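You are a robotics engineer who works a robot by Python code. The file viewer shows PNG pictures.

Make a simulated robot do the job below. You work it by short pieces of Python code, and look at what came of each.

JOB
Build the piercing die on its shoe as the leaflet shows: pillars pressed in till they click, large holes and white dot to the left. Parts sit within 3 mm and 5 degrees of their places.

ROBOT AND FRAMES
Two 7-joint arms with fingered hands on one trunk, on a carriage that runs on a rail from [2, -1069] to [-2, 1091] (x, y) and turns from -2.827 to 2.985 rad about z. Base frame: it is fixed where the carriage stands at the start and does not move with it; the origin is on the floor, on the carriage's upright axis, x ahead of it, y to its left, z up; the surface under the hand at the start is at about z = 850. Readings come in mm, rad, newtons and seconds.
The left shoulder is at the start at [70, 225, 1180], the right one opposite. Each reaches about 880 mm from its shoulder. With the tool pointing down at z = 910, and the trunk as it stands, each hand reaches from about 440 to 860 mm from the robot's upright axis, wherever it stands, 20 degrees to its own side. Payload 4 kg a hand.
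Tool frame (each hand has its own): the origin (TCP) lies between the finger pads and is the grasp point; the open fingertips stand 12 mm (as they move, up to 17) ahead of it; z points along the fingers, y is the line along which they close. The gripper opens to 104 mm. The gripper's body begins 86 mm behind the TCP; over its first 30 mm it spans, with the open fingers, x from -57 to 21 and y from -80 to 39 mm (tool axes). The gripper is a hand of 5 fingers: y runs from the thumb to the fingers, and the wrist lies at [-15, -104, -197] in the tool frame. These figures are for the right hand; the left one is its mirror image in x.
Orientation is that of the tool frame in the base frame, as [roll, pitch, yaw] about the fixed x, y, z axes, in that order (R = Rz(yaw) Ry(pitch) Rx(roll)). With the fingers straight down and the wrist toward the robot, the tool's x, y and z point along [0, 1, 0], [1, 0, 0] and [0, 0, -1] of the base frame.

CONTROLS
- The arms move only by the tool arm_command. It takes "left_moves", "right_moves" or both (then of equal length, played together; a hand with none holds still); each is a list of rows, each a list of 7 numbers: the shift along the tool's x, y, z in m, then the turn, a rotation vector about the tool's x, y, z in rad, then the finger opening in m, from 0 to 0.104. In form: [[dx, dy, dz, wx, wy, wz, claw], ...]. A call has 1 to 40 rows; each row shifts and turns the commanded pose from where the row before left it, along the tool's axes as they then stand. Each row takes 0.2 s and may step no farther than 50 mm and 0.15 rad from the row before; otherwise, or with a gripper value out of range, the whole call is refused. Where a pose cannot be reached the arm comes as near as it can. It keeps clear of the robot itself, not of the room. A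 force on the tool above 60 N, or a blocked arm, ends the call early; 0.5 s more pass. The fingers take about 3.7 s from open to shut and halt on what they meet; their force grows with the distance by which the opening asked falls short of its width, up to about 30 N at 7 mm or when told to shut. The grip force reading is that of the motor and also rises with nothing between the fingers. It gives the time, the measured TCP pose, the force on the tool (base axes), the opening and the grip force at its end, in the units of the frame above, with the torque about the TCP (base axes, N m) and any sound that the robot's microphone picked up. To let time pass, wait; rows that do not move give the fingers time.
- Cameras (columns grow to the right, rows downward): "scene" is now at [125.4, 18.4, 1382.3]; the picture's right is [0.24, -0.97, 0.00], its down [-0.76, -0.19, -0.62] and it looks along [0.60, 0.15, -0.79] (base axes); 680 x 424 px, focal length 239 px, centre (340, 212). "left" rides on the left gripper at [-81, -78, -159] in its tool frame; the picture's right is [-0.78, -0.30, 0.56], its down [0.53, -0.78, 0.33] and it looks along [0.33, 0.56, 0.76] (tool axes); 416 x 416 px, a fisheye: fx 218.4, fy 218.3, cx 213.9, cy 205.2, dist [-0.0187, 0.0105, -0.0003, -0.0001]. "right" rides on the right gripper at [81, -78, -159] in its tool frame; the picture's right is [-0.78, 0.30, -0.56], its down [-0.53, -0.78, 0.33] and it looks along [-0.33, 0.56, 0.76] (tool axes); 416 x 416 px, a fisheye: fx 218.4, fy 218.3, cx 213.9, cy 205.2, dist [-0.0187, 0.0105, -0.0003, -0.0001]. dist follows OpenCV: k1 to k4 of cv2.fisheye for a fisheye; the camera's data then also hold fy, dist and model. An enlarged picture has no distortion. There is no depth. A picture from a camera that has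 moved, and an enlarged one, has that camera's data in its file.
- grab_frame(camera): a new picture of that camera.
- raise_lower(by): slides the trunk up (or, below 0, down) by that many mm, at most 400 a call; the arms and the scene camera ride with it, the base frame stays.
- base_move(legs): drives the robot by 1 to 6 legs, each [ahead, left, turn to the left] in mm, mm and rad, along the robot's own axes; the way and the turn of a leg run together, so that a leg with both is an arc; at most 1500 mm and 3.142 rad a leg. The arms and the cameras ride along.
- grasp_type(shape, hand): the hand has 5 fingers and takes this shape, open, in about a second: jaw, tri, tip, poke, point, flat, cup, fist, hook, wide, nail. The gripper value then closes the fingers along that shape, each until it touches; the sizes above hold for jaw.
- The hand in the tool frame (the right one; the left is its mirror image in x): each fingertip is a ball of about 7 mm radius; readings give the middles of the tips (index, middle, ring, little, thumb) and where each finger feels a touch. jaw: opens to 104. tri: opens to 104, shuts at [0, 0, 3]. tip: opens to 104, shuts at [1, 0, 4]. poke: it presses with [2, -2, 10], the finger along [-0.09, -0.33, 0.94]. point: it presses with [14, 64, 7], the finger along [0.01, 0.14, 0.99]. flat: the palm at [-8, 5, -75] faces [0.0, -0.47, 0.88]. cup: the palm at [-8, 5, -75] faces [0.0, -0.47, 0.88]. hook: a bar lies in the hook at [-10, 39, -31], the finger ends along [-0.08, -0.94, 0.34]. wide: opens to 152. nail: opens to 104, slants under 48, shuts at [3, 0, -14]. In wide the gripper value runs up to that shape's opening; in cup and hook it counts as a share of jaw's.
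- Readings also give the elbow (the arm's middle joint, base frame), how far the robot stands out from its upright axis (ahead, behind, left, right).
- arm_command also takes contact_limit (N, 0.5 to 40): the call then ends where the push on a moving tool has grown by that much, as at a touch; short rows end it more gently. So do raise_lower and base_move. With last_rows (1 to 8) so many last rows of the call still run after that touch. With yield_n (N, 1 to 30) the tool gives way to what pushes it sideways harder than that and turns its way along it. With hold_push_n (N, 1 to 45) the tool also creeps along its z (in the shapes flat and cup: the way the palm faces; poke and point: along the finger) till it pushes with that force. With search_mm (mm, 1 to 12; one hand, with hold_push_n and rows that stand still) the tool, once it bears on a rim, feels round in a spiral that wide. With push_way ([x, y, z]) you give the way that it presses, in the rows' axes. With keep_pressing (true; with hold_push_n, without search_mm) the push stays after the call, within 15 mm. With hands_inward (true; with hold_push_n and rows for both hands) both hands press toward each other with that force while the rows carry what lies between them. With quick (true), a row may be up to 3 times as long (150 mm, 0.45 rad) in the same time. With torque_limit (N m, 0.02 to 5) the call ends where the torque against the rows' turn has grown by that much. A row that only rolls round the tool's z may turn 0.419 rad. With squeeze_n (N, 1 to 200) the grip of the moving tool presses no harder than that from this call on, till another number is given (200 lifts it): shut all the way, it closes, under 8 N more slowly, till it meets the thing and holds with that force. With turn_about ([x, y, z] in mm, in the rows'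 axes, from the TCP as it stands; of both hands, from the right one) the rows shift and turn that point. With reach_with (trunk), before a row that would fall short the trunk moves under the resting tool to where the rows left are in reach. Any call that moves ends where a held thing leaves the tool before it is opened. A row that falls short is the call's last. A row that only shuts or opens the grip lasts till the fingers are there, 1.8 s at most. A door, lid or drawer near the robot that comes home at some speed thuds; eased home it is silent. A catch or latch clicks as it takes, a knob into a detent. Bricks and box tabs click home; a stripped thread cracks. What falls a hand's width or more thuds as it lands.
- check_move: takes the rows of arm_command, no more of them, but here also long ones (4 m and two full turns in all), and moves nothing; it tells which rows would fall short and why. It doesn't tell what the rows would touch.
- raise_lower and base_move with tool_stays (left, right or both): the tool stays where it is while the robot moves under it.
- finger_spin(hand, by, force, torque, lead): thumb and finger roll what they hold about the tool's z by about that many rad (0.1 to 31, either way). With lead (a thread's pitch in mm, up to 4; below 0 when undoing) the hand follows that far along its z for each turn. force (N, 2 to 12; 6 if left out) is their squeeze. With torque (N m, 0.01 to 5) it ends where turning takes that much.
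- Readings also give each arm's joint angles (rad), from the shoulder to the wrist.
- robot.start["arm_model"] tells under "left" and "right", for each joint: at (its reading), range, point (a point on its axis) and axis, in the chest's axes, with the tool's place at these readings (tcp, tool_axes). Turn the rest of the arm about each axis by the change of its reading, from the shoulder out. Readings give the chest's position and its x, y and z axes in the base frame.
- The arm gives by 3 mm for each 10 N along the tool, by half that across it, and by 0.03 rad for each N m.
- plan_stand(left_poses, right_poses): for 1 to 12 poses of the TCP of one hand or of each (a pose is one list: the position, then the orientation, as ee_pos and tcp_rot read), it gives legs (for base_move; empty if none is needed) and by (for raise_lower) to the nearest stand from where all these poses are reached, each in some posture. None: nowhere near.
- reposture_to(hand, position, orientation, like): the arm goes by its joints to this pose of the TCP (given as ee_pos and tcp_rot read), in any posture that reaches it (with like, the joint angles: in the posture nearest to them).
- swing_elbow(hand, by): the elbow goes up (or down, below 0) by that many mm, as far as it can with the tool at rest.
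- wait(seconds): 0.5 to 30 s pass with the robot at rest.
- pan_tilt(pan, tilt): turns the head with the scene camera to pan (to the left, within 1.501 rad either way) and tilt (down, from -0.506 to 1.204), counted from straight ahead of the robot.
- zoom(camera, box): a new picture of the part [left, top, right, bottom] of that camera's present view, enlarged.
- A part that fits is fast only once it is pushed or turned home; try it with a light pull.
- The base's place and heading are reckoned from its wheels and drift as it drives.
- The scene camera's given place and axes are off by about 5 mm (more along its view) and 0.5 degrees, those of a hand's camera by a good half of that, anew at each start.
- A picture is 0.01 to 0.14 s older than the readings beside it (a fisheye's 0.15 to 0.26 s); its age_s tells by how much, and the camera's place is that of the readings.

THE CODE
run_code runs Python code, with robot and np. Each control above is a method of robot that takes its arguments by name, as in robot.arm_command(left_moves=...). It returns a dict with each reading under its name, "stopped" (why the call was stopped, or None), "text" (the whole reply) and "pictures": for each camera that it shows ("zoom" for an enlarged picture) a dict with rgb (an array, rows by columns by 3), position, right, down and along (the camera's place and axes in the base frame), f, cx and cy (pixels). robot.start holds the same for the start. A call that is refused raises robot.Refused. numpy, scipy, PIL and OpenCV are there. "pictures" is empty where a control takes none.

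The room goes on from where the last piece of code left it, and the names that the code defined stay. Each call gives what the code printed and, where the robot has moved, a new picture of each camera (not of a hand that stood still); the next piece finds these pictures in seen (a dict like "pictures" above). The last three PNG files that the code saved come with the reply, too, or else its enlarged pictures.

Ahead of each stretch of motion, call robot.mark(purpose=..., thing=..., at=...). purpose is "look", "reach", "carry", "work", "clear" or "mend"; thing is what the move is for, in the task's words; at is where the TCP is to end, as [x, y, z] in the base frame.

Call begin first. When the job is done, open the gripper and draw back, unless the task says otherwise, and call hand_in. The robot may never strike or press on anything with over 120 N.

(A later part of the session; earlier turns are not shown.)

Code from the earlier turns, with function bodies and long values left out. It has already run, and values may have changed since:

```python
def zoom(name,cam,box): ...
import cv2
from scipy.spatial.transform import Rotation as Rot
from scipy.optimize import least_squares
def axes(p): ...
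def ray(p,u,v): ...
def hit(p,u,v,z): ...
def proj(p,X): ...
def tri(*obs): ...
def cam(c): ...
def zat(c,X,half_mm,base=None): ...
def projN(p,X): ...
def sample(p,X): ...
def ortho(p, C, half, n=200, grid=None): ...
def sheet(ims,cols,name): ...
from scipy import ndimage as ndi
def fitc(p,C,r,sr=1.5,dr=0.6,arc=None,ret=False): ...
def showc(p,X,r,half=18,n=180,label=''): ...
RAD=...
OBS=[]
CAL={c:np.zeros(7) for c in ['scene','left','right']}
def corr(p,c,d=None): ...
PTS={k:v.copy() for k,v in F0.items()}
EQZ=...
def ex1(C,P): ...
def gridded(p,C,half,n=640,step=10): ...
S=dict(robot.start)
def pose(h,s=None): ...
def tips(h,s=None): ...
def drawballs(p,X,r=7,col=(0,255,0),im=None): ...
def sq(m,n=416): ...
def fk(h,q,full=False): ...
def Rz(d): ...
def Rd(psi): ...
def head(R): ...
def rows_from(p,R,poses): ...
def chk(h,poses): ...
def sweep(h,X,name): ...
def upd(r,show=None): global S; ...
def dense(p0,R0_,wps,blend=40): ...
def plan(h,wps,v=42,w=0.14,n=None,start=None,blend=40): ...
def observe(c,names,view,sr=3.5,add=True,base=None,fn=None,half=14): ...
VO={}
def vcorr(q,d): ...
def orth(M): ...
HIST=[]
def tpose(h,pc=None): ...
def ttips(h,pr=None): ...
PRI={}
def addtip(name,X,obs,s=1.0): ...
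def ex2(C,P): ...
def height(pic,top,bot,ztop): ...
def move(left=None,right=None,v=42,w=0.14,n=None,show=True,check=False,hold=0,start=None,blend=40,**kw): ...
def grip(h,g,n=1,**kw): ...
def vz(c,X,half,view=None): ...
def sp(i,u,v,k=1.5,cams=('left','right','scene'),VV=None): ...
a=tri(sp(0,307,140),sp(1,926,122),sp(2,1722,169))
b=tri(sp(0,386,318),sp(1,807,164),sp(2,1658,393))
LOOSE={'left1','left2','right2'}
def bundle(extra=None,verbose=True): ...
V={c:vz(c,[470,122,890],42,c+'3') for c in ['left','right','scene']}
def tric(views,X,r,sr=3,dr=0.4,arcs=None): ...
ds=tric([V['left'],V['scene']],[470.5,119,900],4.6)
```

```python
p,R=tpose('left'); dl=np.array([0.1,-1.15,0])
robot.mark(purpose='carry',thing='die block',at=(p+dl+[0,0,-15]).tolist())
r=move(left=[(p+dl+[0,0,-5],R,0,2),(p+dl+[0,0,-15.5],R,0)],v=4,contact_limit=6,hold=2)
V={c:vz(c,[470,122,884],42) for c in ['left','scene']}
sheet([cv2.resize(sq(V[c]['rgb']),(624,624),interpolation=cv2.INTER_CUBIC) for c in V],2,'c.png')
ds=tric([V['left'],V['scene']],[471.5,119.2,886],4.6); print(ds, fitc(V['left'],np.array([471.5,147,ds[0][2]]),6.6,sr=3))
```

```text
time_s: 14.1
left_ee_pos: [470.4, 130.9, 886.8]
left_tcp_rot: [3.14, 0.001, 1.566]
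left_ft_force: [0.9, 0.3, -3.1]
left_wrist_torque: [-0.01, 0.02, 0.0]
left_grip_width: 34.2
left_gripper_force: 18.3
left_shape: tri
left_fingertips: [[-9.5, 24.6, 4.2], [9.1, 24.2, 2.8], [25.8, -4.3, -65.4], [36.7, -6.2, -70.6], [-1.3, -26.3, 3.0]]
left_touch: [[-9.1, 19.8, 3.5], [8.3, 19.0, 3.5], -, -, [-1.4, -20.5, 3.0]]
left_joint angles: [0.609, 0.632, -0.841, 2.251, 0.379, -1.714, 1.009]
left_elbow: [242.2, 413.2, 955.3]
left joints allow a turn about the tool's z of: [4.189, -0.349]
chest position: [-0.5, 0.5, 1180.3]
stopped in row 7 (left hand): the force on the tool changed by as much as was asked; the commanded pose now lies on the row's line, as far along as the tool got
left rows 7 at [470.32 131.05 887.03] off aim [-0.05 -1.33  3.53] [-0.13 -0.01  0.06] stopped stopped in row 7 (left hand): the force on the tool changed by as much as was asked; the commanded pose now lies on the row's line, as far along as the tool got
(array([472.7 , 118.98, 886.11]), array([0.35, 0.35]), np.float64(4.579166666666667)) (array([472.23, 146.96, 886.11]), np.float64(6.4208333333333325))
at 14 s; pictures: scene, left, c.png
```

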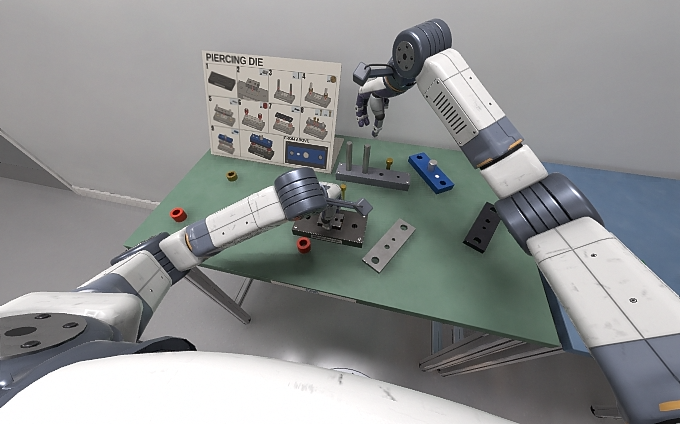

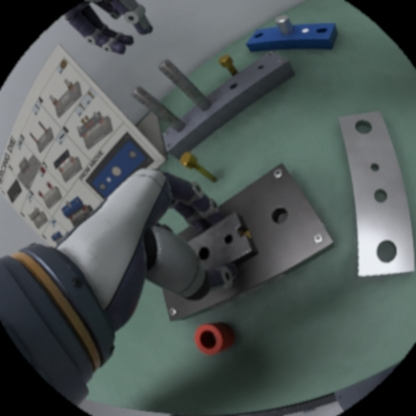

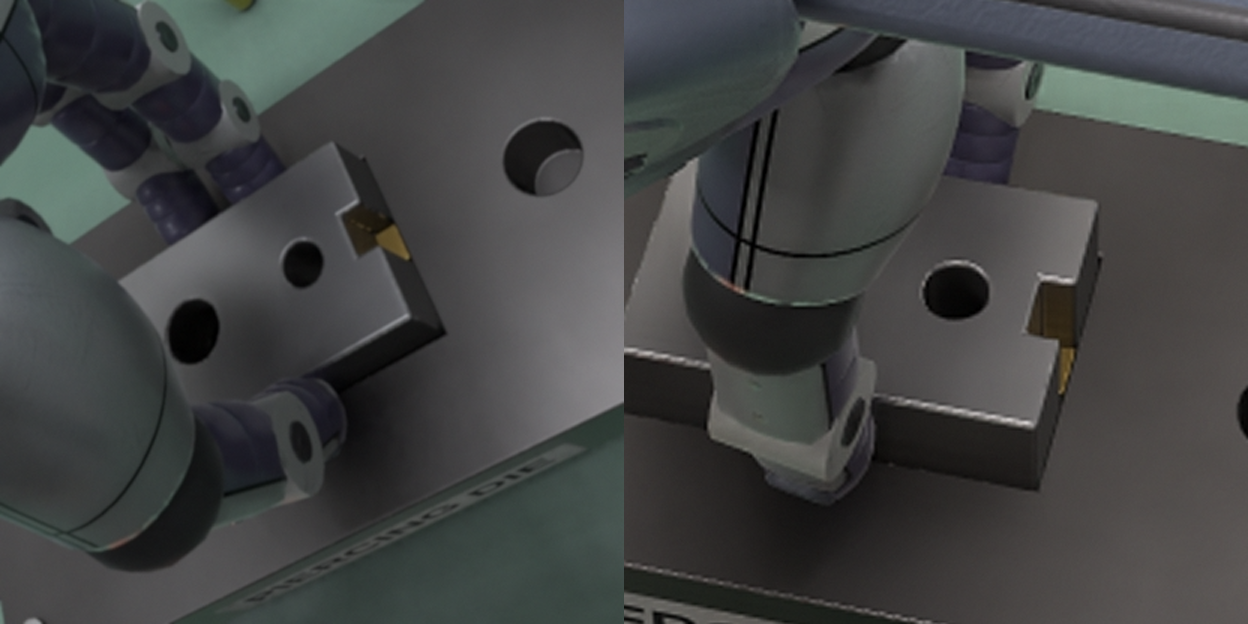

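```python
robot.mark(purpose='clear',thing='die block',at=[PTS['br1'][0],PTS['br1'][1],925])
r=grip('left',47)
p,R=tpose('left')
Lw=[(p+[0,0,55],R,47,25),([PTS['br1'][0],PTS['br1'][1],925],Rd(-80),47)]
pg=PTS['p2']+[0,0,-26]
Rw=[(pg+[0,0,50],Rd(40),36,10),(pg,Rd(40),36)]
robot.mark(purpose='reach',thing='pillar',at=pg.tolist())
r=move(left=Lw,right=Rw,hold=1)
V={'scene':vz('scene',[471,133,884],60),'left':vz('left',[471,133,884],45),'right':vz('right',pg,40)}
V2=vz('scene',pg,55)
sheet([sq(V[c]['rgb']) for c in V]+[sq(V2['rgb'])],4,'c.png')
print(tric([V['left'],V['scene']],[471.5,119.2,885],4.6),tric([V['left'],V['scene']],[471.5,147.2,885],6.6))
```

```text
time_s: 15.5
left_ee_pos: [470.4, 130.9, 886.9]
left_tcp_rot: [3.14, 0.001, 1.566]
left_ft_force: [-0.1, 0.1, 0.4]
left_mean force: [-0.14, -0.02, -0.4]
left_wrist_torque: [-0.03, 0.01, -0.04]
left_grip_width: 47.3
left_gripper_force: 0.0
left_shape: tri
left_fingertips: [[-8.4, 31.1, 4.2], [8.8, 30.6, 4.3], [25.4, -6.7, -57.7], [37.0, -8.6, -64.9], [-0.2, -31.7, 3.3]]
left_joint angles: [0.607, 0.632, -0.841, 2.251, 0.379, -1.714, 1.009]
left_elbow: [242.2, 413.2, 955.3]
left joints allow a turn about the tool's z of: [4.189, -0.349]
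chest position: [-0.7, 0.4, 1180.4]
at [470.23 131.04 887.23] -0.17
time_s: 18.8
left_ee_pos: [499.3, 327.0, 924.5]
left_tcp_rot: [-3.141, 0.0, 0.175]
left_ft_force: [0.0, -0.4, 0.4]
left_wrist_torque: [0.0, -0.01, -0.01]
left_grip_width: 46.9
left_gripper_force: 0.0
left_shape: tri
left_fingertips: [[-8.6, 30.0, 4.0], [8.8, 30.6, 4.3], [25.0, -6.4, -56.2], [37.5, -7.8, -62.2], [-0.2, -31.7, 3.3]]
left_joint angles: [0.663, 1.04, -0.496, 1.649, 1.726, -1.491, -1.023]
left_elbow: [195.4, 510.8, 1051.5]
right_ee_pos: [669.9, 80.6, 947.3]
right_tcp_rot: [3.14, 0.004, 2.27]
right_ft_force: [-0.1, 0.4, 0.5]
right_wrist_torque: [-0.03, -0.04, 0.01]
right_grip_width: 35.4
right_gripper_force: 0.1
right_shape: tri
right_fingertips: [[9.2, 24.8, 3.7], [-8.6, 25.3, 3.3], [-25.9, -7.1, -54.9], [-36.0, -7.9, -62.5], [0.1, -25.2, 2.5]]
right_joint angles: [1.141, 0.023, -0.901, 1.141, 0.773, -1.271, 0.14]
right_elbow: [383.8, -216.7, 1050.6]
left joints allow a turn about the tool's z of: [2.269, -3.491]
right joints allow a turn about the tool's z of: [1.396, -0.873]
trunk travel left (down, up): [-676.0, 264.0]
robot x, y, heading: [-1.3, -3.7, -0.001]
stands out: [729.0, 228.0, 1311.0, 1289.0]
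chest position: [-0.6, 0.3, 1180.4]
chest axes: [[1.0, 0.0, 0.0], [0.0, 1.0, 0.0001], [0.0, -0.0001, 1.0]]
head pan, tilt: [0.239, 0.902]
left rows 14 at [499.02 326.05 924.64] off aim [-0.84  0.47 -0.36] [ 0.01  0.15 -0.03] stopped None
right rows 14 at [669.44  79.85 946.68] off aim [-2.02  1.17 -1.23] [-0.11 -0.03  0.03] stopped None
(array([469.44, 118.3 , 886.95]), array([0.24, 0.24]), np.float64(4.620833333333333)) (array([469.4 , 146.13, 887.06]), array([0.21, 0.21]), np.float64(6.620833333333333))
at 19 s; pictures: scene, right, left, c.png
```

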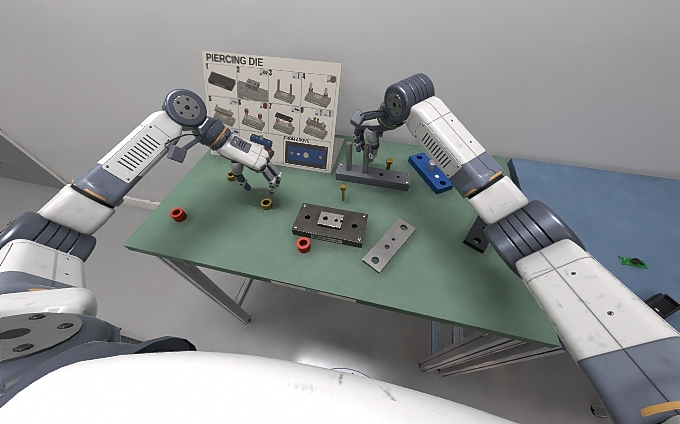

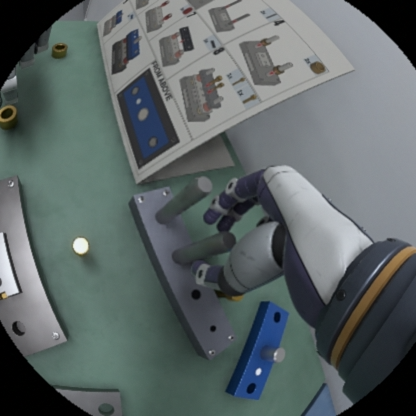

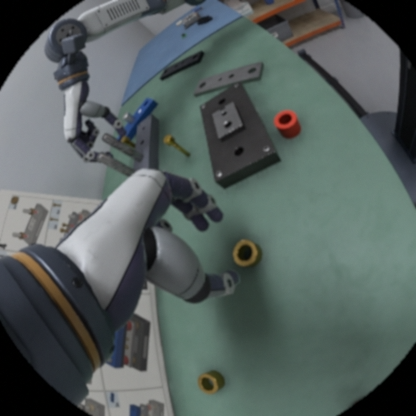

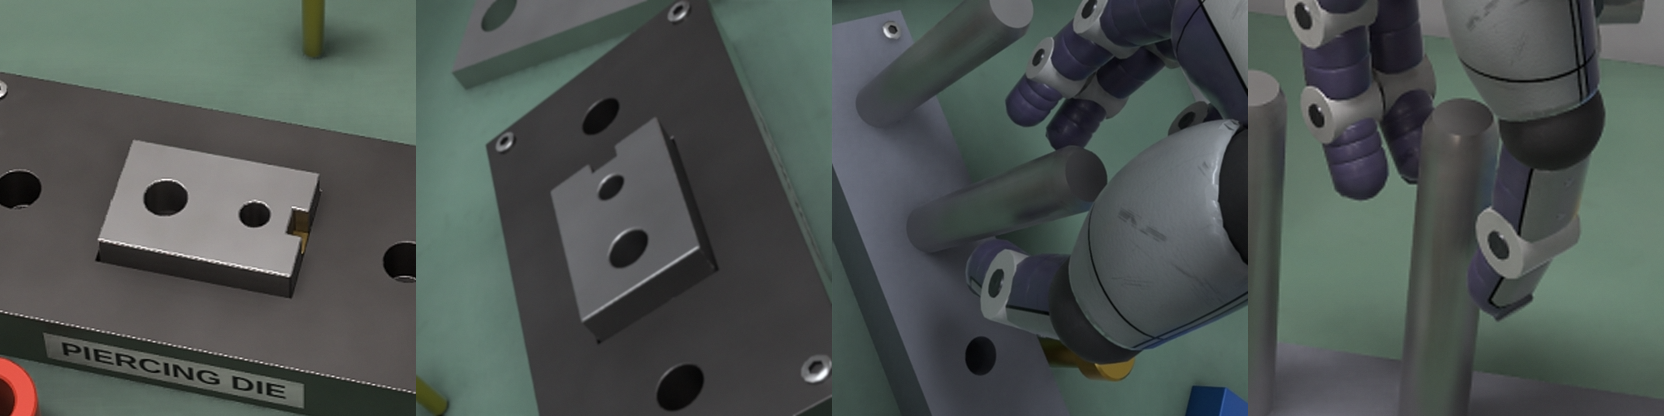

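```python
def resect(c,names,view=None,fn=None,sr=3.5):
    ob=observe(c,names,view or 'tmp',add=False,fn=fn,sr=sr)
    def res(d):
        r=[]
        for o in ob:
            oo,dd=ray(vcorr(corr(o['p'],c),d),*o['uv']); r+=list(np.cross(dd,PTS[o['name']]-oo)/0.15)
        return np.concatenate([r,d/np.array([1.5,1.5,1.5,.003,.003,.003])])
    s=least_squares(res,np.zeros(6),x_scale=[1,1,1,.003,.003,.003],loss='soft_l1',f_scale=2)
    VO['cur'+c]=s.x; print(c,'view offset',s.x[:3],np.degrees(s.x[3:]),'res',np.linalg.norm(s.fun[:-6].reshape(-1,3),axis=1)*0.15)
    return ob
resect('left',['sFL','sFR','sBR','sBL','hL','hR','pS','stA'],fn='a.png')
resect('scene',['sFL','sFR','sBR','sBL','pS'])
V={c:vz(c,[471,133,884],45,'cur'+c) for c in ['left','scene']}
print(tric([V['left'],V['scene']],[471.5,119.2,885],4.6),tric([V['left'],V['scene']],[471.5,147.2,885],6.6))
print(PTS['dieL'],PTS['hL'],PTS['p2'])
resect('right',['rFL','rFR','rBR','p1','pS','dot'],fn='b.png')
```

```text
left sFL [-1.37 -3.44]; left sFR [-1.67 -3.82]; left sBR [-1.6  -3.56]; left sBL [-1.46 -3.46]; left hL [-1.48 -3.7 ]; left hR [-1.63 -3.88]; left pS [-1.5  -3.48]; left stA [-1.83 -3.88]; 
left view offset [ 0.85  3.15 -0.23] [ 0.03 -0.1   0.08] res [0.09 0.01 0.09 0.04 0.15 0.1  0.04 0.03]
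scene sFL [0. 0.]; scene sFR [-0.06 -0.02]; scene sBR [-0.04 -0.02]; scene sBL [-0.08 -0.02]; scene pS [-0.02 -0.04]; 
scene view offset [ 0.01 -0.   -0.08] [-0.   -0.01  0.01] res [0.03 0.01 0.01 0.04 0.02]
(array([471.58, 118.72, 884.4 ]), array([0.03, 0.03]), np.float64(4.6625)) (array([471.53, 146.74, 884.44]), array([0.01, 0.01]), np.float64(6.6708333333333325))
[592.42 196.93 865.44] [471.36 195.21 874.44] [671.46  78.68 973.92]
right rFL [-2.25  0.09]; right rFR [-2.19  1.18]; right rBR [-2.4   1.22]; right p1 [-2.65  0.09]; right pS [-1.75  0.29]; right dot [-2.49  1.72]; 
right view offset [ 1.4  -0.39  1.07] [-0.01 -0.08 -0.01] res [0.02 0.01 0.01 0.02 0.03 0.01]
at 19 s; pictures: a.png, b.png
```

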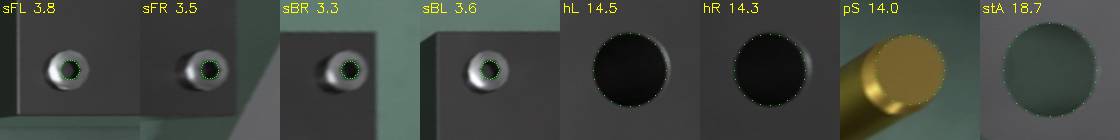

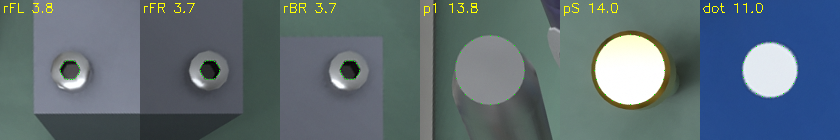

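```python
r=upd(robot.wait(seconds=0.5))
print(tpose('left')[0],tpose('right')[0],S['left_ee_pos'],S['right_ee_pos'])
obL=resect('left',['sFL','sFR','sBR','sBL','hL','hR','pS','stA'],view='left4',fn='a.png',sr=4.5)
obR=resect('right',['rFL','rFR','rBR','p1','pS','dot'],view='right4',fn='b.png')
```

```text
[499.13 325.89 924.57] [669.4   79.99 946.92] [499.4, 326.8, 924.4] [669.8, 80.7, 947.5]
left sFL [-1.35 -3.32]; left sFR [-1.58 -3.51]; left sBR [-1.52 -3.17]; left sBL [-1.5  -3.24]; left hL [-1.48 -3.53]; left hR [-1.54 -3.6 ]; left pS [-1.56 -3.07]; left stA [-1.69 -3.58]; 
left view offset [ 0.85  3.17 -0.22] [ 0.01 -0.13  0.04] res [0.09 0.03 0.11 0.05 0.16 0.11 0.04 0.05]
right rFL [-2.19  0.17]; right rFR [-2.15  1.22]; right rBR [-2.34  1.24]; right p1 [-2.57  0.21]; right pS [-1.67  0.36]; right dot [-2.45  1.69]; 
right view offset [ 1.34 -0.55  1.04] [ 0.01 -0.08 -0.  ] res [0.02 0.01 0.02 0.02 0.02 0.01]
at 19 s; pictures: scene, a.png, b.png
```

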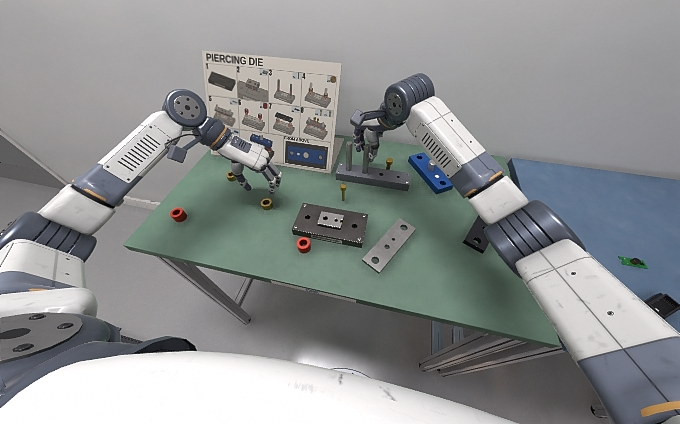

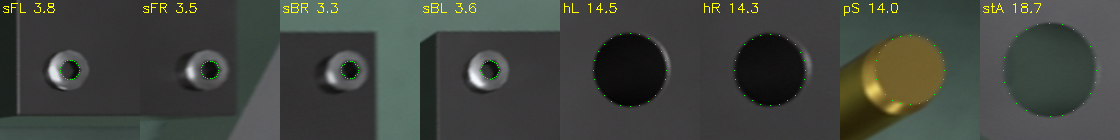

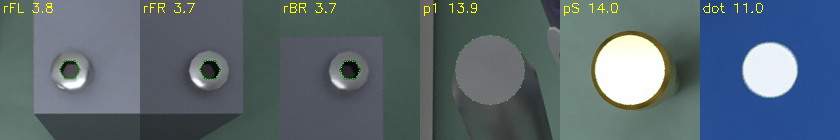

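```python
OBS.extend(obL); OBS.extend(obR)
import inspect
def bundle(extra=None,verbose=True,sv=1.0):
    names=sorted(set(o['name'] for o in OBS)); cams=['scene','left','right']; views=sorted(set(o['view'] for o in OBS))
    ni=np.array([names.index(o['name']) for o in OBS]); ci=np.array([cams.index(o['cam']) for o in OBS]); vi=np.array([views.index(o['view']) for o in OBS])
    A=np.array([axes(o['p']) for o in OBS]); O=np.array([o['p']['position'] for o in OBS]); D=np.array([axes(o['p']).T@ray(o['p'],*o['uv'])[1] for o in OBS]); sg=np.array([o.get('s',0.12) for o in OBS])
    nv=len(views); vs=np.array([[sv,sv,sv,.0015,.0015,.0015]]*nv)*np.array([[3 if v in LOOSE else (0.2 if v.startswith('scene') or v.endswith('c') else 1)] for v in views])
    def un(x): return x[:18].reshape(3,6),x[18:18+6*nv].reshape(-1,6),x[18+6*nv:].reshape(-1,3)
    def res(x):
        C,V,P=un(x)
        oo=O+np.einsum('nij,nj->ni',A,C[ci,:3])+V[vi,:3]
        d=Rot.from_rotvec(V[vi,3:]).apply(np.einsum('nij,nj->ni',A,Rot.from_rotvec(C[ci,3:]).apply(D)))
        r=list((np.cross(d,P[ni]-oo)/sg[:,None]).ravel())
        for i,k in enumerate([1,.6,.6]): r+=list(C[i]/np.array([4,4,7,0.008,0.008,0.008])/k)
        r+=list((V/vs).ravel())
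        Pd=dict(zip(names,P))
        for g in EQZ:
            for n in g[1:]: r.append((Pd[n][2]-Pd[g[0]][2])/0.1)
        if extra: r+=extra(C,Pd)
        return np.array(r)
    x0=np.concatenate([CAL[c][:6] for c in cams]+[VO.get(v,np.zeros(6)) for v in views]+[PTS[n] for n in names])
    s=least_squares(res,x0,x_scale='jac',loss='soft_l1',f_scale=2)
    C,V,P=un(s.x); Cs,Vs,Ps=un(np.sqrt(np.diag(np.linalg.inv(s.jac.T@s.jac))))
    e=np.linalg.norm(s.fun[:3*len(OBS)].reshape(-1,3),axis=1)
    print('cost',s.cost,'worst',[(OBS[i]['view'],OBS[i]['name'],round(float(e[i]),1)) for i in np.argsort(-e)[:6]])
    for i,c in enumerate(cams): print(c,C[i,:3],np.degrees(C[i,3:]),'+-',Cs[i,:3],np.degrees(Cs[i,3:])); CAL[c]=np.append(C[i],0)
    for i,v in enumerate(views):
        VO[v]=V[i]
        if verbose: print(v,V[i,:3],np.degrees(V[i,3:]))
    for i,n in enumerate(names): PTS[n]=P[i].copy()
    print('hL',PTS['hL'],Ps[names.index('hL')],'hR',PTS['hR'])
for o in OBS:
    if o['name'].startswith('t1') and o['cam']=='scene': o['s']=1.5
for k in PRI: PRI[k]=(PRI[k][0],0.4)
bundle(ex2)
def truepose(h,view=None):
    return tpose(h,vcorr(cam(h),VO[view or 'cur'+h]))
pr=truepose('right','right4'); print(pr[0],'pillar in tool',pr[1].T@(PTS['p2']-pr[0]))
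T=ttips('right',pr); ims=[]
for c,vw in [('right','right4'),('scene','scene3'),('left','left4')]:
    for X,hf in [(T[:2].mean(0),20),(T[4],14)]:
        ims.append(sq(drawballs(vz(c,X,hf,vw),T)))
sheet(ims,3,'a.png')
```

```text
cost 29.448641324606047 worst [('left0', 'sFL', 3.3), ('right2', 'br1', 1.8), ('right2', 'br2', 1.6), ('left0', 'hR', 1.3), ('left0', 'br1', 1.2), ('scene1', 't1i', 1.1)]
scene [-5.84  4.4   9.49] [-0.14  0.1   0.56] +- [1.26 0.82 1.33] [0.05 0.1  0.12]
left [-0.77 -2.99 -3.47] [-0.16  0.16 -0.19] +- [0.49 0.58 1.25] [0.1  0.08 0.12]
right [ 0.8   0.05 -2.56] [ 0.07 -0.25 -0.34] +- [0.91 0.84 1.35] [0.1  0.09 0.12]
left0 [0.19 0.11 0.44] [-0.02  0.04 -0.  ]
left1 [-0.77 -0.51  0.54] [-0.09  0.01  0.12]
left1c [-0.03 -0.06 -0.01] [-0.  0. -0.]
left2 [-0.14  0.44  2.38] [-0.09 -0.05  0.07]
left3 [-0.24 -0.02 -0.04] [-0.02  0.01 -0.01]
left4 [ 0.54  1.19 -0.13] [ 0.01 -0.07  0.03]
right0 [ 0.21 -0.35 -0.37] [0.01 0.04 0.01]
right2 [-0.98 -0.31  0.75] [ 0.22  0.18 -0.28]
right3 [-0.9   0.28 -0.23] [-0.01 -0.01  0.04]
right4 [ 0.58 -0.2   0.74] [-0.   -0.04  0.01]
scene0 [ 0.01 -0.01  0.01] [ 0. -0. -0.]
scene1 [ 0.02  0.01 -0.01] [ 0. -0.  0.]
scene2 [ 0.    0.02 -0.01] [ 0. -0. -0.]
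scene3 [-0.04 -0.01 -0.  ] [-0.  0.  0.]
hL [469.88 194.2  875.18] [0.77 0.62 1.17] hR [470.23  70.2  875.15]
[670.09  79.81 947.74] pillar in tool [ -1.66  -1.17 -26.76]
at 19 s; pictures: a.png
```

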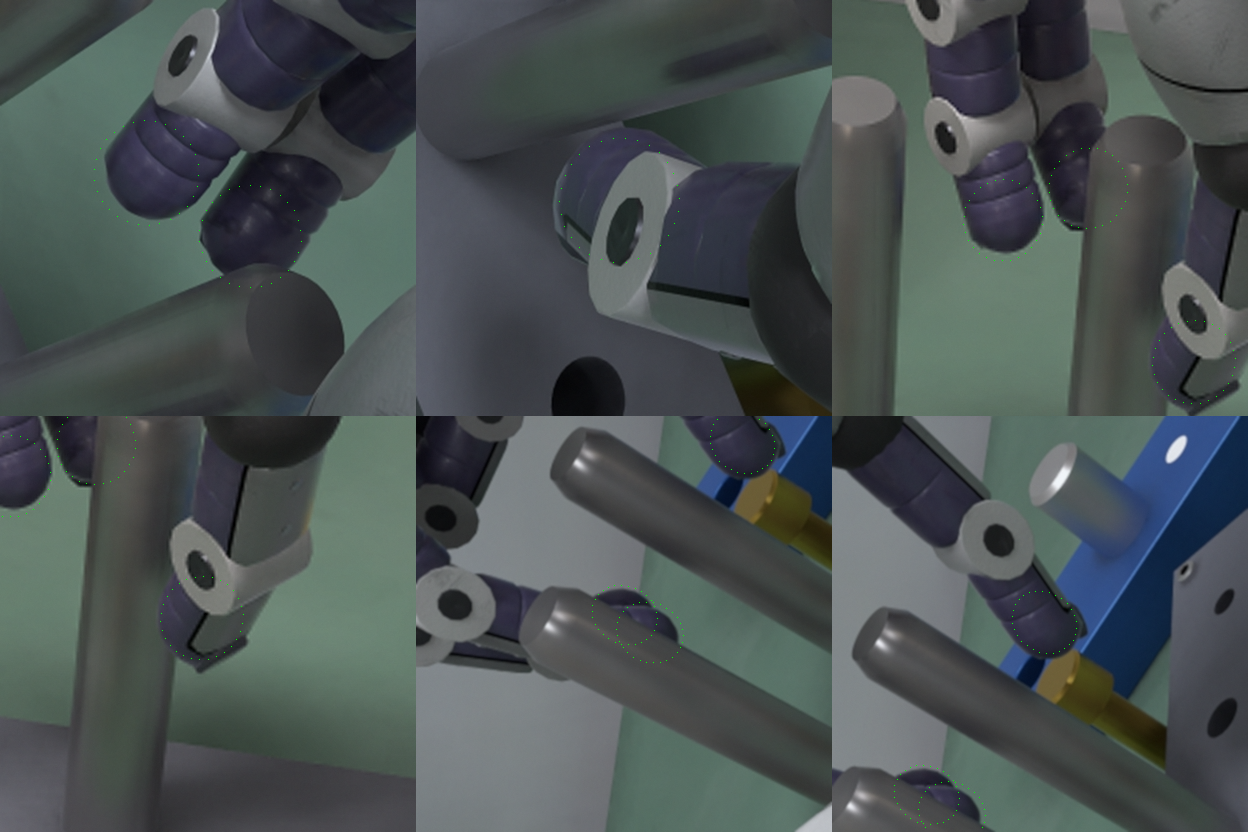

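```python
robot.mark(purpose='reach',thing='pillar',at=[PTS['p2'][0],PTS['p2'][1],947.7])
r=upd(robot.arm_command(right_moves=[[-0.0017,-0.001,0,0,0,0,0.0],[0,0,0,0,0,0,0.0]],squeeze_n=200),'right')
resect('right',['rFL','rFR','rBR','p1','pS','dot'])
pr=truepose('right'); print(pr[0],'pillar in tool',pr[1].T@(PTS['p2']-pr[0]))
pg=PTS['p2']+[0,0,-30]
sheet([sq(vz(c,pg,45)['rgb']) for c in ['right','scene','left']],3,'a.png')
```

```text
time_s: 20.2
right_ee_pos: [671.1, 76.7, 948.2]
right_tcp_rot: [3.141, 0.003, 2.27]
right_ft_force: [0.2, -0.8, -0.2]
right_wrist_torque: [-0.04, -0.05, -0.01]
right_grip_width: 15.0
right_gripper_force: 0.1
right_shape: tri
right_fingertips: [[9.6, 13.8, 3.0], [-9.3, 14.3, 4.5], [-25.9, -7.1, -54.9], [-36.0, -7.9, -62.5], [0.1, -16.8, 3.3]]
right_touch: [-, -, -, -, [-0.2, -8.8, 3.0]]
right_joint angles: [1.14, 0.03, -0.899, 1.15, 0.775, -1.274, 0.14]
right_elbow: [383.3, -218.0, 1048.6]
right joints allow a turn about the tool's z of: [1.396, -0.873]
chest position: [-0.6, 0.4, 1180.4]
right rFL [ 1.1  -0.13]; right rFR [0.76 0.13]; right rBR [0.7  0.11]; right p1 [ 0.97 -0.17]; right pS [1.22 0.04]; right dot [0.52 0.19]; 
right view offset [-1.16 -0.07  0.29] [-0.01 -0.01  0.1 ] res [0.02 0.01 0.02 0.01 0.04 0.02]
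[669.6   77.48 947.83] pillar in tool [ -0.2    0.71 -26.67]
at 20 s; pictures: scene, right, a.png
```

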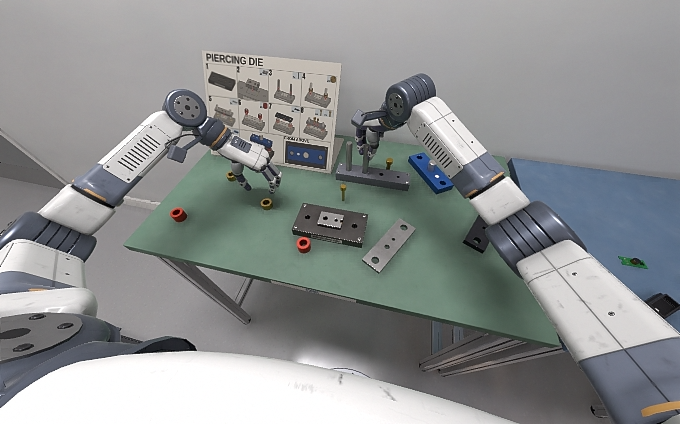

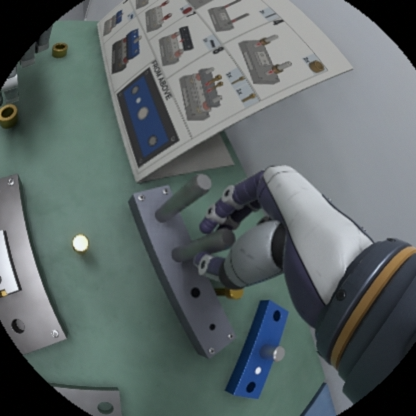

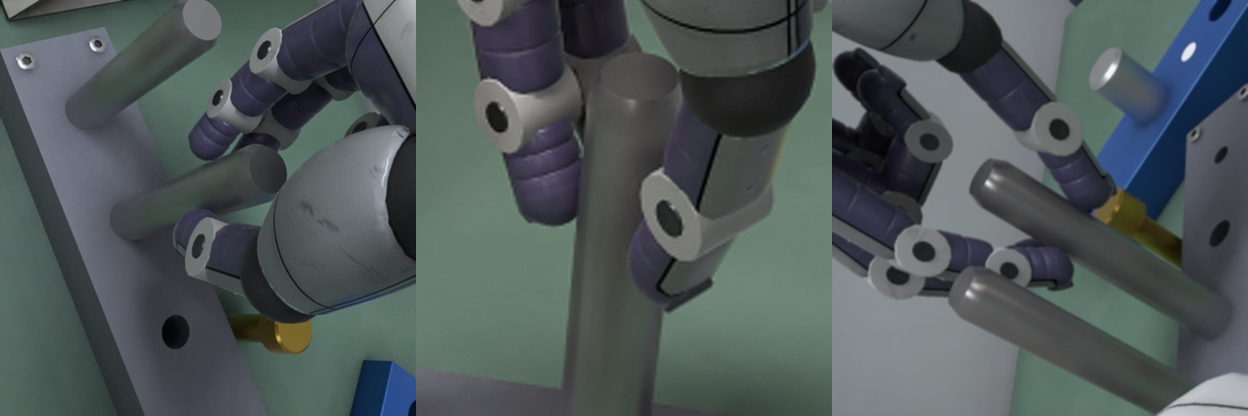

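```python
r=grip('right',0,n=2)
sheet([sq(vz(c,pg,45)['rgb']) for c in ['right','scene','left']],3,'a.png')
```

```text
time_s: 21.3
right_ee_pos: [671.2, 76.8, 947.9]
right_tcp_rot: [3.141, 0.003, 2.27]
right_ft_force: [-0.9, 0.1, -0.1]
right_mean force: [0.43, 0.28, 0.33]
right_wrist_torque: [-0.03, -0.01, -0.03]
right_grip_width: 8.0
right_gripper_force: 21.2
right_shape: tri
right_fingertips: [[10.3, 10.6, 3.7], [-8.1, 11.5, 4.3], [-25.5, -7.3, -60.8], [-35.5, -7.0, -67.2], [-0.1, -12.9, 2.8]]
right_touch: [[7.7, 7.2, 4.0], [-5.2, 8.4, 4.7], -, -, [-0.1, -8.2, 3.2]]
right_joint angles: [1.138, 0.03, -0.899, 1.15, 0.775, -1.272, 0.14]
right_elbow: [382.7, -221.5, 1048.0]
right joints allow a turn about the tool's z of: [1.396, -0.873]
chest position: [-0.4, 0.4, 1180.4]
at [671.03  77.55 947.1 ] 39.93
at 21 s; pictures: scene, right, a.png
```

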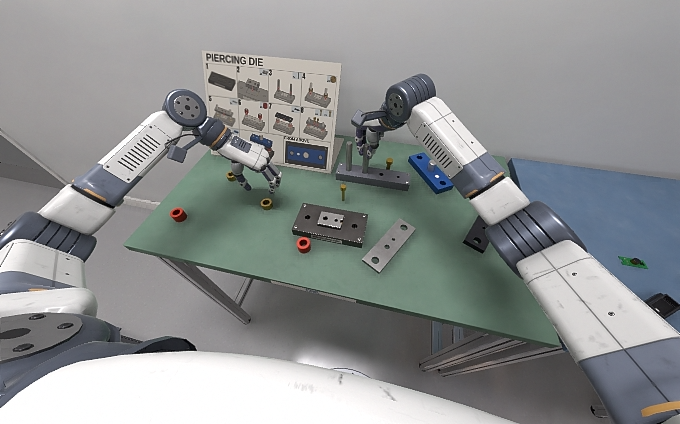

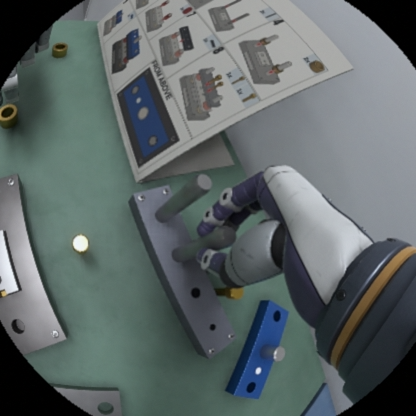

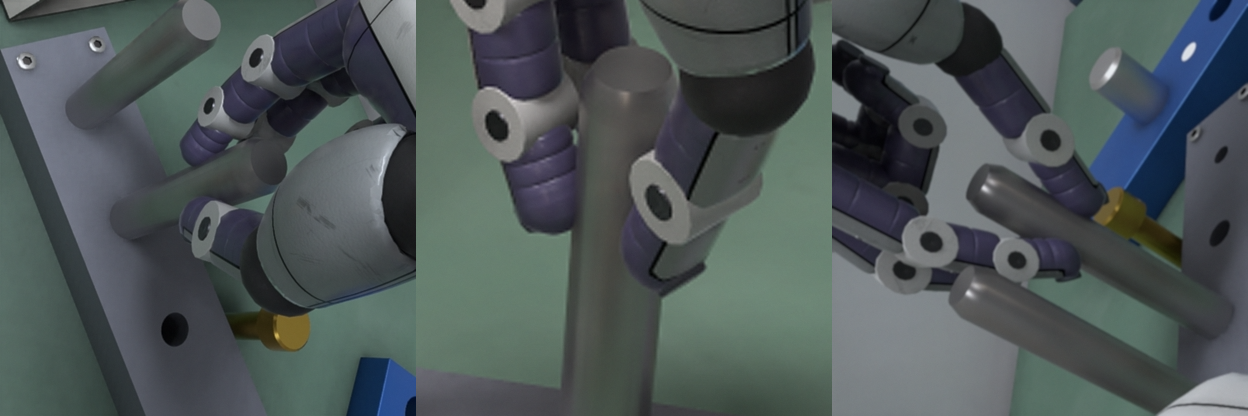

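```python
p,R=truepose('right'); h=PTS['hR']
Rw=[(p+[0,0,85],R,0,35),([h[0],h[1],1025],Rd(40),0,30),([h[0],h[1],978],Rd(40),0)]
robot.mark(purpose='carry',thing='pillar',at=[h[0],h[1],948])
r=move(right=Rw,v=30,start={'right':(p,R)},hold=2)
resect('right',['sFL','sFR','sBL','hL','pS','red1'],fn='b.png')
resect('left',['sFL','sFR','sBR','sBL','hL','pS','stA'],sr=4)
resect('scene',['sFL','sFR','sBL','stA'])
V={c:vz(c,h+[0,0,40],58,'cur'+c) for c in ['left','right','scene']}
sheet([cv2.resize(sq(V[c]['rgb']),(624,624),interpolation=cv2.INTER_CUBIC) for c in V],3,'c.png')
```

```text
time_s: 24.4
right_ee_pos: [472.5, 69.0, 979.0]
right_tcp_rot: [-3.142, -0.002, 2.27]
right_ft_force: [-0.2, 0.6, -1.8]
right_mean force: [0.1, -0.23, -2.31]
right_wrist_torque: [-0.02, 0.03, -0.02]
right_grip_width: 2.4
right_gripper_force: 30.0
right_shape: tri
right_fingertips: [[11.5, 14.5, 6.1], [-10.0, -2.2, -2.1], [-24.7, -5.0, -65.1], [-37.0, -6.2, -71.2], [0.7, -6.6, 0.8]]
right_touch: [[9.2, 13.6, 5.5], [-4.8, 5.1, 1.1], -, -, [1.6, -1.7, 2.1]]
right_joint angles: [1.07, 0.251, -1.072, 1.984, 0.768, -1.59, 0.7]
right_elbow: [369.3, -293.2, 1030.6]
right joints allow a turn about the tool's z of: [2.269, -3.491]
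chest position: [0.4, -0.4, 1181.6]
right rows 13 at [473.03  68.78 979.51] off aim [ 2.8  -1.42  1.51] [-0.05 -0.   -0.09] stopped None
right sFL [ 3.02 -0.54]; right sFR [ 2.76 -0.82]; right sBL [ 3.15 -0.63]; right hL [ 3.   -0.61]; right pS [1.62 0.38]; right red1 [ 2.93 -0.52]; 
right view offset [-2.98  0.33  0.47] [0.   0.01 0.02] res [0.1  0.53 0.32 0.15 1.2  0.05]
left sFL [-0.62 -1.38]; left sFR [-0.75 -1.58]; left sBR [-0.75 -1.27]; left sBL [-0.68 -1.38]; left hL [-0.66 -1.52]; left pS [-0.81 -1.21]; left stA [-0.84 -1.56]; 
left view offset [ 0.2   1.34 -0.11] [ 0.   -0.09  0.04] res [0.04 0.04 0.06 0.01 0.08 0.03 0.03]
scene sFL [ 0.06 -0.02]; scene sFR [-0.04 -0.04]; scene sBL [-0.04 -0.06]; scene stA [ 0.02 -0.06]; 
scene view offset [-0.12  0.04 -0.08] [-0.   -0.01  0.  ] res [0.04 0.03 0.03 0.03]
at 24 s; pictures: scene, right, b.png, c.png
```

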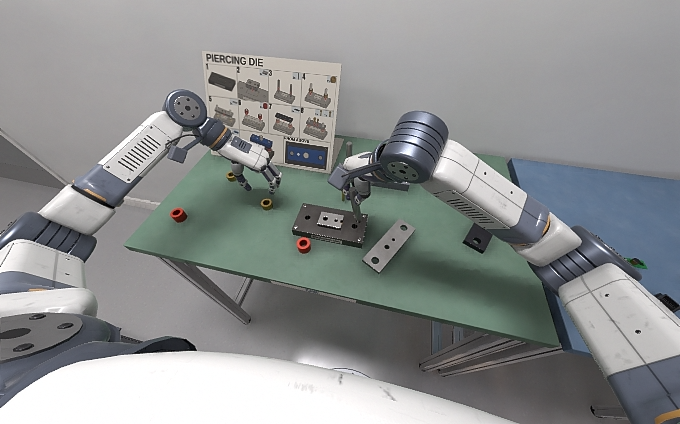

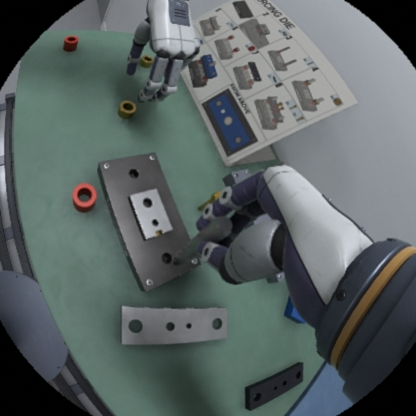

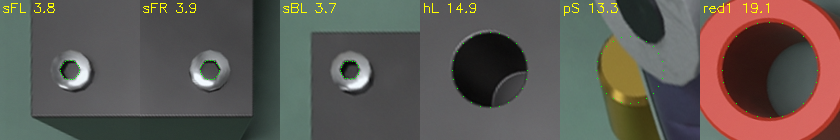

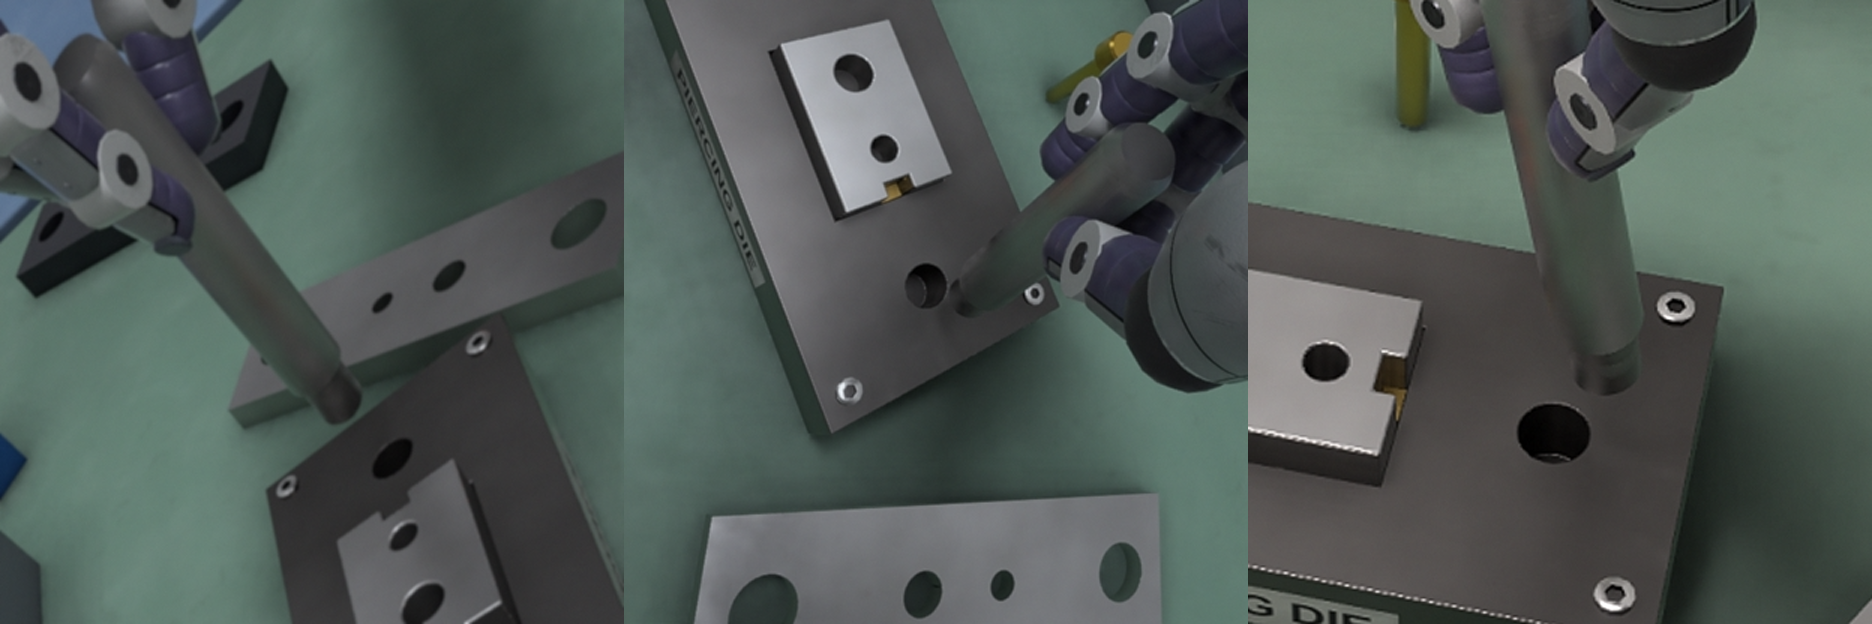

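```python
top=tri(sp(0,85,62),sp(1,1145,155)); bot=tri(sp(0,341,408),sp(1,963,300),sp(2,1607,375)); print(top,bot)
def gradim(p,s=1.2):
    im=np.sqrt(p['rgb'].astype(np.float32)+5)
    return [np.stack([ndi.gaussian_filter(im[...,i],s,order=o) for i in range(3)],-1) for o in [(0,1),(1,0)]]
def sil(p,A,B,r,ts):
    ax=(B-A)/np.linalg.norm(B-A); C=A+np.outer(ts,ax); v=p['position']-A; v=v-ax*(v@ax); d=np.linalg.norm(v); v/=d; n=np.cross(ax,v)
    s=r/d; c=np.sqrt(1-s*s)
    return [projN(p,C+r*(sg*c*n+s*v)) for sg in (1,-1)]
def fitcyl(views,A,B,segs,win=(8,4,2.5),freeR=False):
    # A = lower end, B = upper end; segs = [(t0,t1,r)] measured from A
    A=np.array(A,float);B=np.array(B,float); Gs=[gradim(p) for p in views]; x=np.zeros(4+len(segs))
    def geo(x): return A+[x[0],x[1],0],B+[x[2],x[3],0]
    for wn in win:
        M=[]
        a,b=geo(x)
        for vi,(p,(gx,gy)) in enumerate(zip(views,Gs)):
            H,W=p['rgb'].shape[:2]
            for si,(t0,t1,r) in enumerate(segs):
                ts=np.arange(t0,t1,1.0)
                for side,uv in enumerate(sil(p,a,b,r+x[4+si],ts)):
                    t=uv[-1]-uv[0]; t/=np.linalg.norm(t); nn=np.array([-t[1],t[0]]); o=np.linspace(-wn,wn,41)
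                    Q=(uv[:,None,:]+o[None,:,None]*nn-0.5).astype(np.float32)
                    GX=cv2.remap(gx,Q[...,0],Q[...,1],cv2.INTER_LINEAR);GY=cv2.remap(gy,Q[...,0],Q[...,1],cv2.INTER_LINEAR)
                    g=np.linalg.norm(GX*nn[0]+GY*nn[1],axis=-1); gt=np.linalg.norm(GX*t[0]+GY*t[1],axis=-1)
                    j=g.argmax(1); ii=np.arange(len(ts))
                    ok=(j>0)&(j<40)&(g[ii,j]>0.08)&(gt[ii,j]<0.35*g[ii,j])&(uv[:,0]>10)&(uv[:,0]<W-10)&(uv[:,1]>10)&(uv[:,1]<H-10)
                    if ok.sum(): M.append((vi,si,side,ts[ok],(uv+o[j][:,None]*nn)[ok],nn,np.linalg.norm(projN(p,a+np.cross((b-a)/np.linalg.norm(b-a),(a-p['position'])/np.linalg.norm(a-p['position']))/np.linalg.norm(np.cross((b-a)/np.linalg.norm(b-a),(a-p['position'])/np.linalg.norm(a-p['position']))))-projN(p,a))))
        def res(x):
            a,b=geo(x)
            return np.concatenate([(sil(views[vi],a,b,segs[si][2]+x[4+si],ts)[side]-E)@nn/k for vi,si,side,ts,E,nn,k in M]+[x[4:]*(0.1 if freeR else 100)])
        s=least_squares(res,x,loss='cauchy',f_scale=0.15); x=s.x
    a,b=geo(x); ims=[p['rgb'].copy() for p in views]; k0=0
    for vi,si,side,ts,E,nn,k in M:
        for e,rr in zip(E,s.fun[k0:k0+len(ts)]): cv2.circle(ims[vi],(int(e[0]),int(e[1])),1,(0,255,0) if abs(rr)<0.25 else (255,0,0),-1)
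        k0+=len(ts)
    ax=(b-a)/np.linalg.norm(b-a)
    print('lower',a,'upper',b,'tilt deg (x,y)',np.degrees(ax[:2]),'radii',[round(sg[2]+d,2) for sg,d in zip(segs,x[4:])],'inliers',(np.abs(s.fun)<0.25).sum(),'/',len(s.fun))
    return a,b,ims
a,b,ims=fitcyl(list(V.values()),bot[0],top[0],[(26,108,8.7),(5,13,7)],freeR=True)
sheet([cv2.resize(sq(m),(624,624),interpolation=cv2.INTER_CUBIC) for m in ims],3,'c.png')
V2={c:vz(c,a+[0,0,8],20,'cur'+c) for c in ['left','right','scene']}
sheet([sq(V2[c]['rgb']) for c in V2]+[sq(robot.zoom(camera='scene',box=[286,70,302,80])['pictures']['zoom']['rgb'])],4,'d.png')
```

```text
(array([ 472.71,   80.52, 1003.74]), array([1.02, 1.02])) (array([474.39,  61.02, 892.53]), array([1.31, 1.55, 0.25]))
lower [474.35  60.88 892.53] upper [ 474.37   80.87 1003.74] tilt deg (x,y) [ 0.01 10.13] radii [np.float64(8.95), np.float64(6.32)] inliers 248 / 314
at 24 s; pictures: c.png, d.png
```

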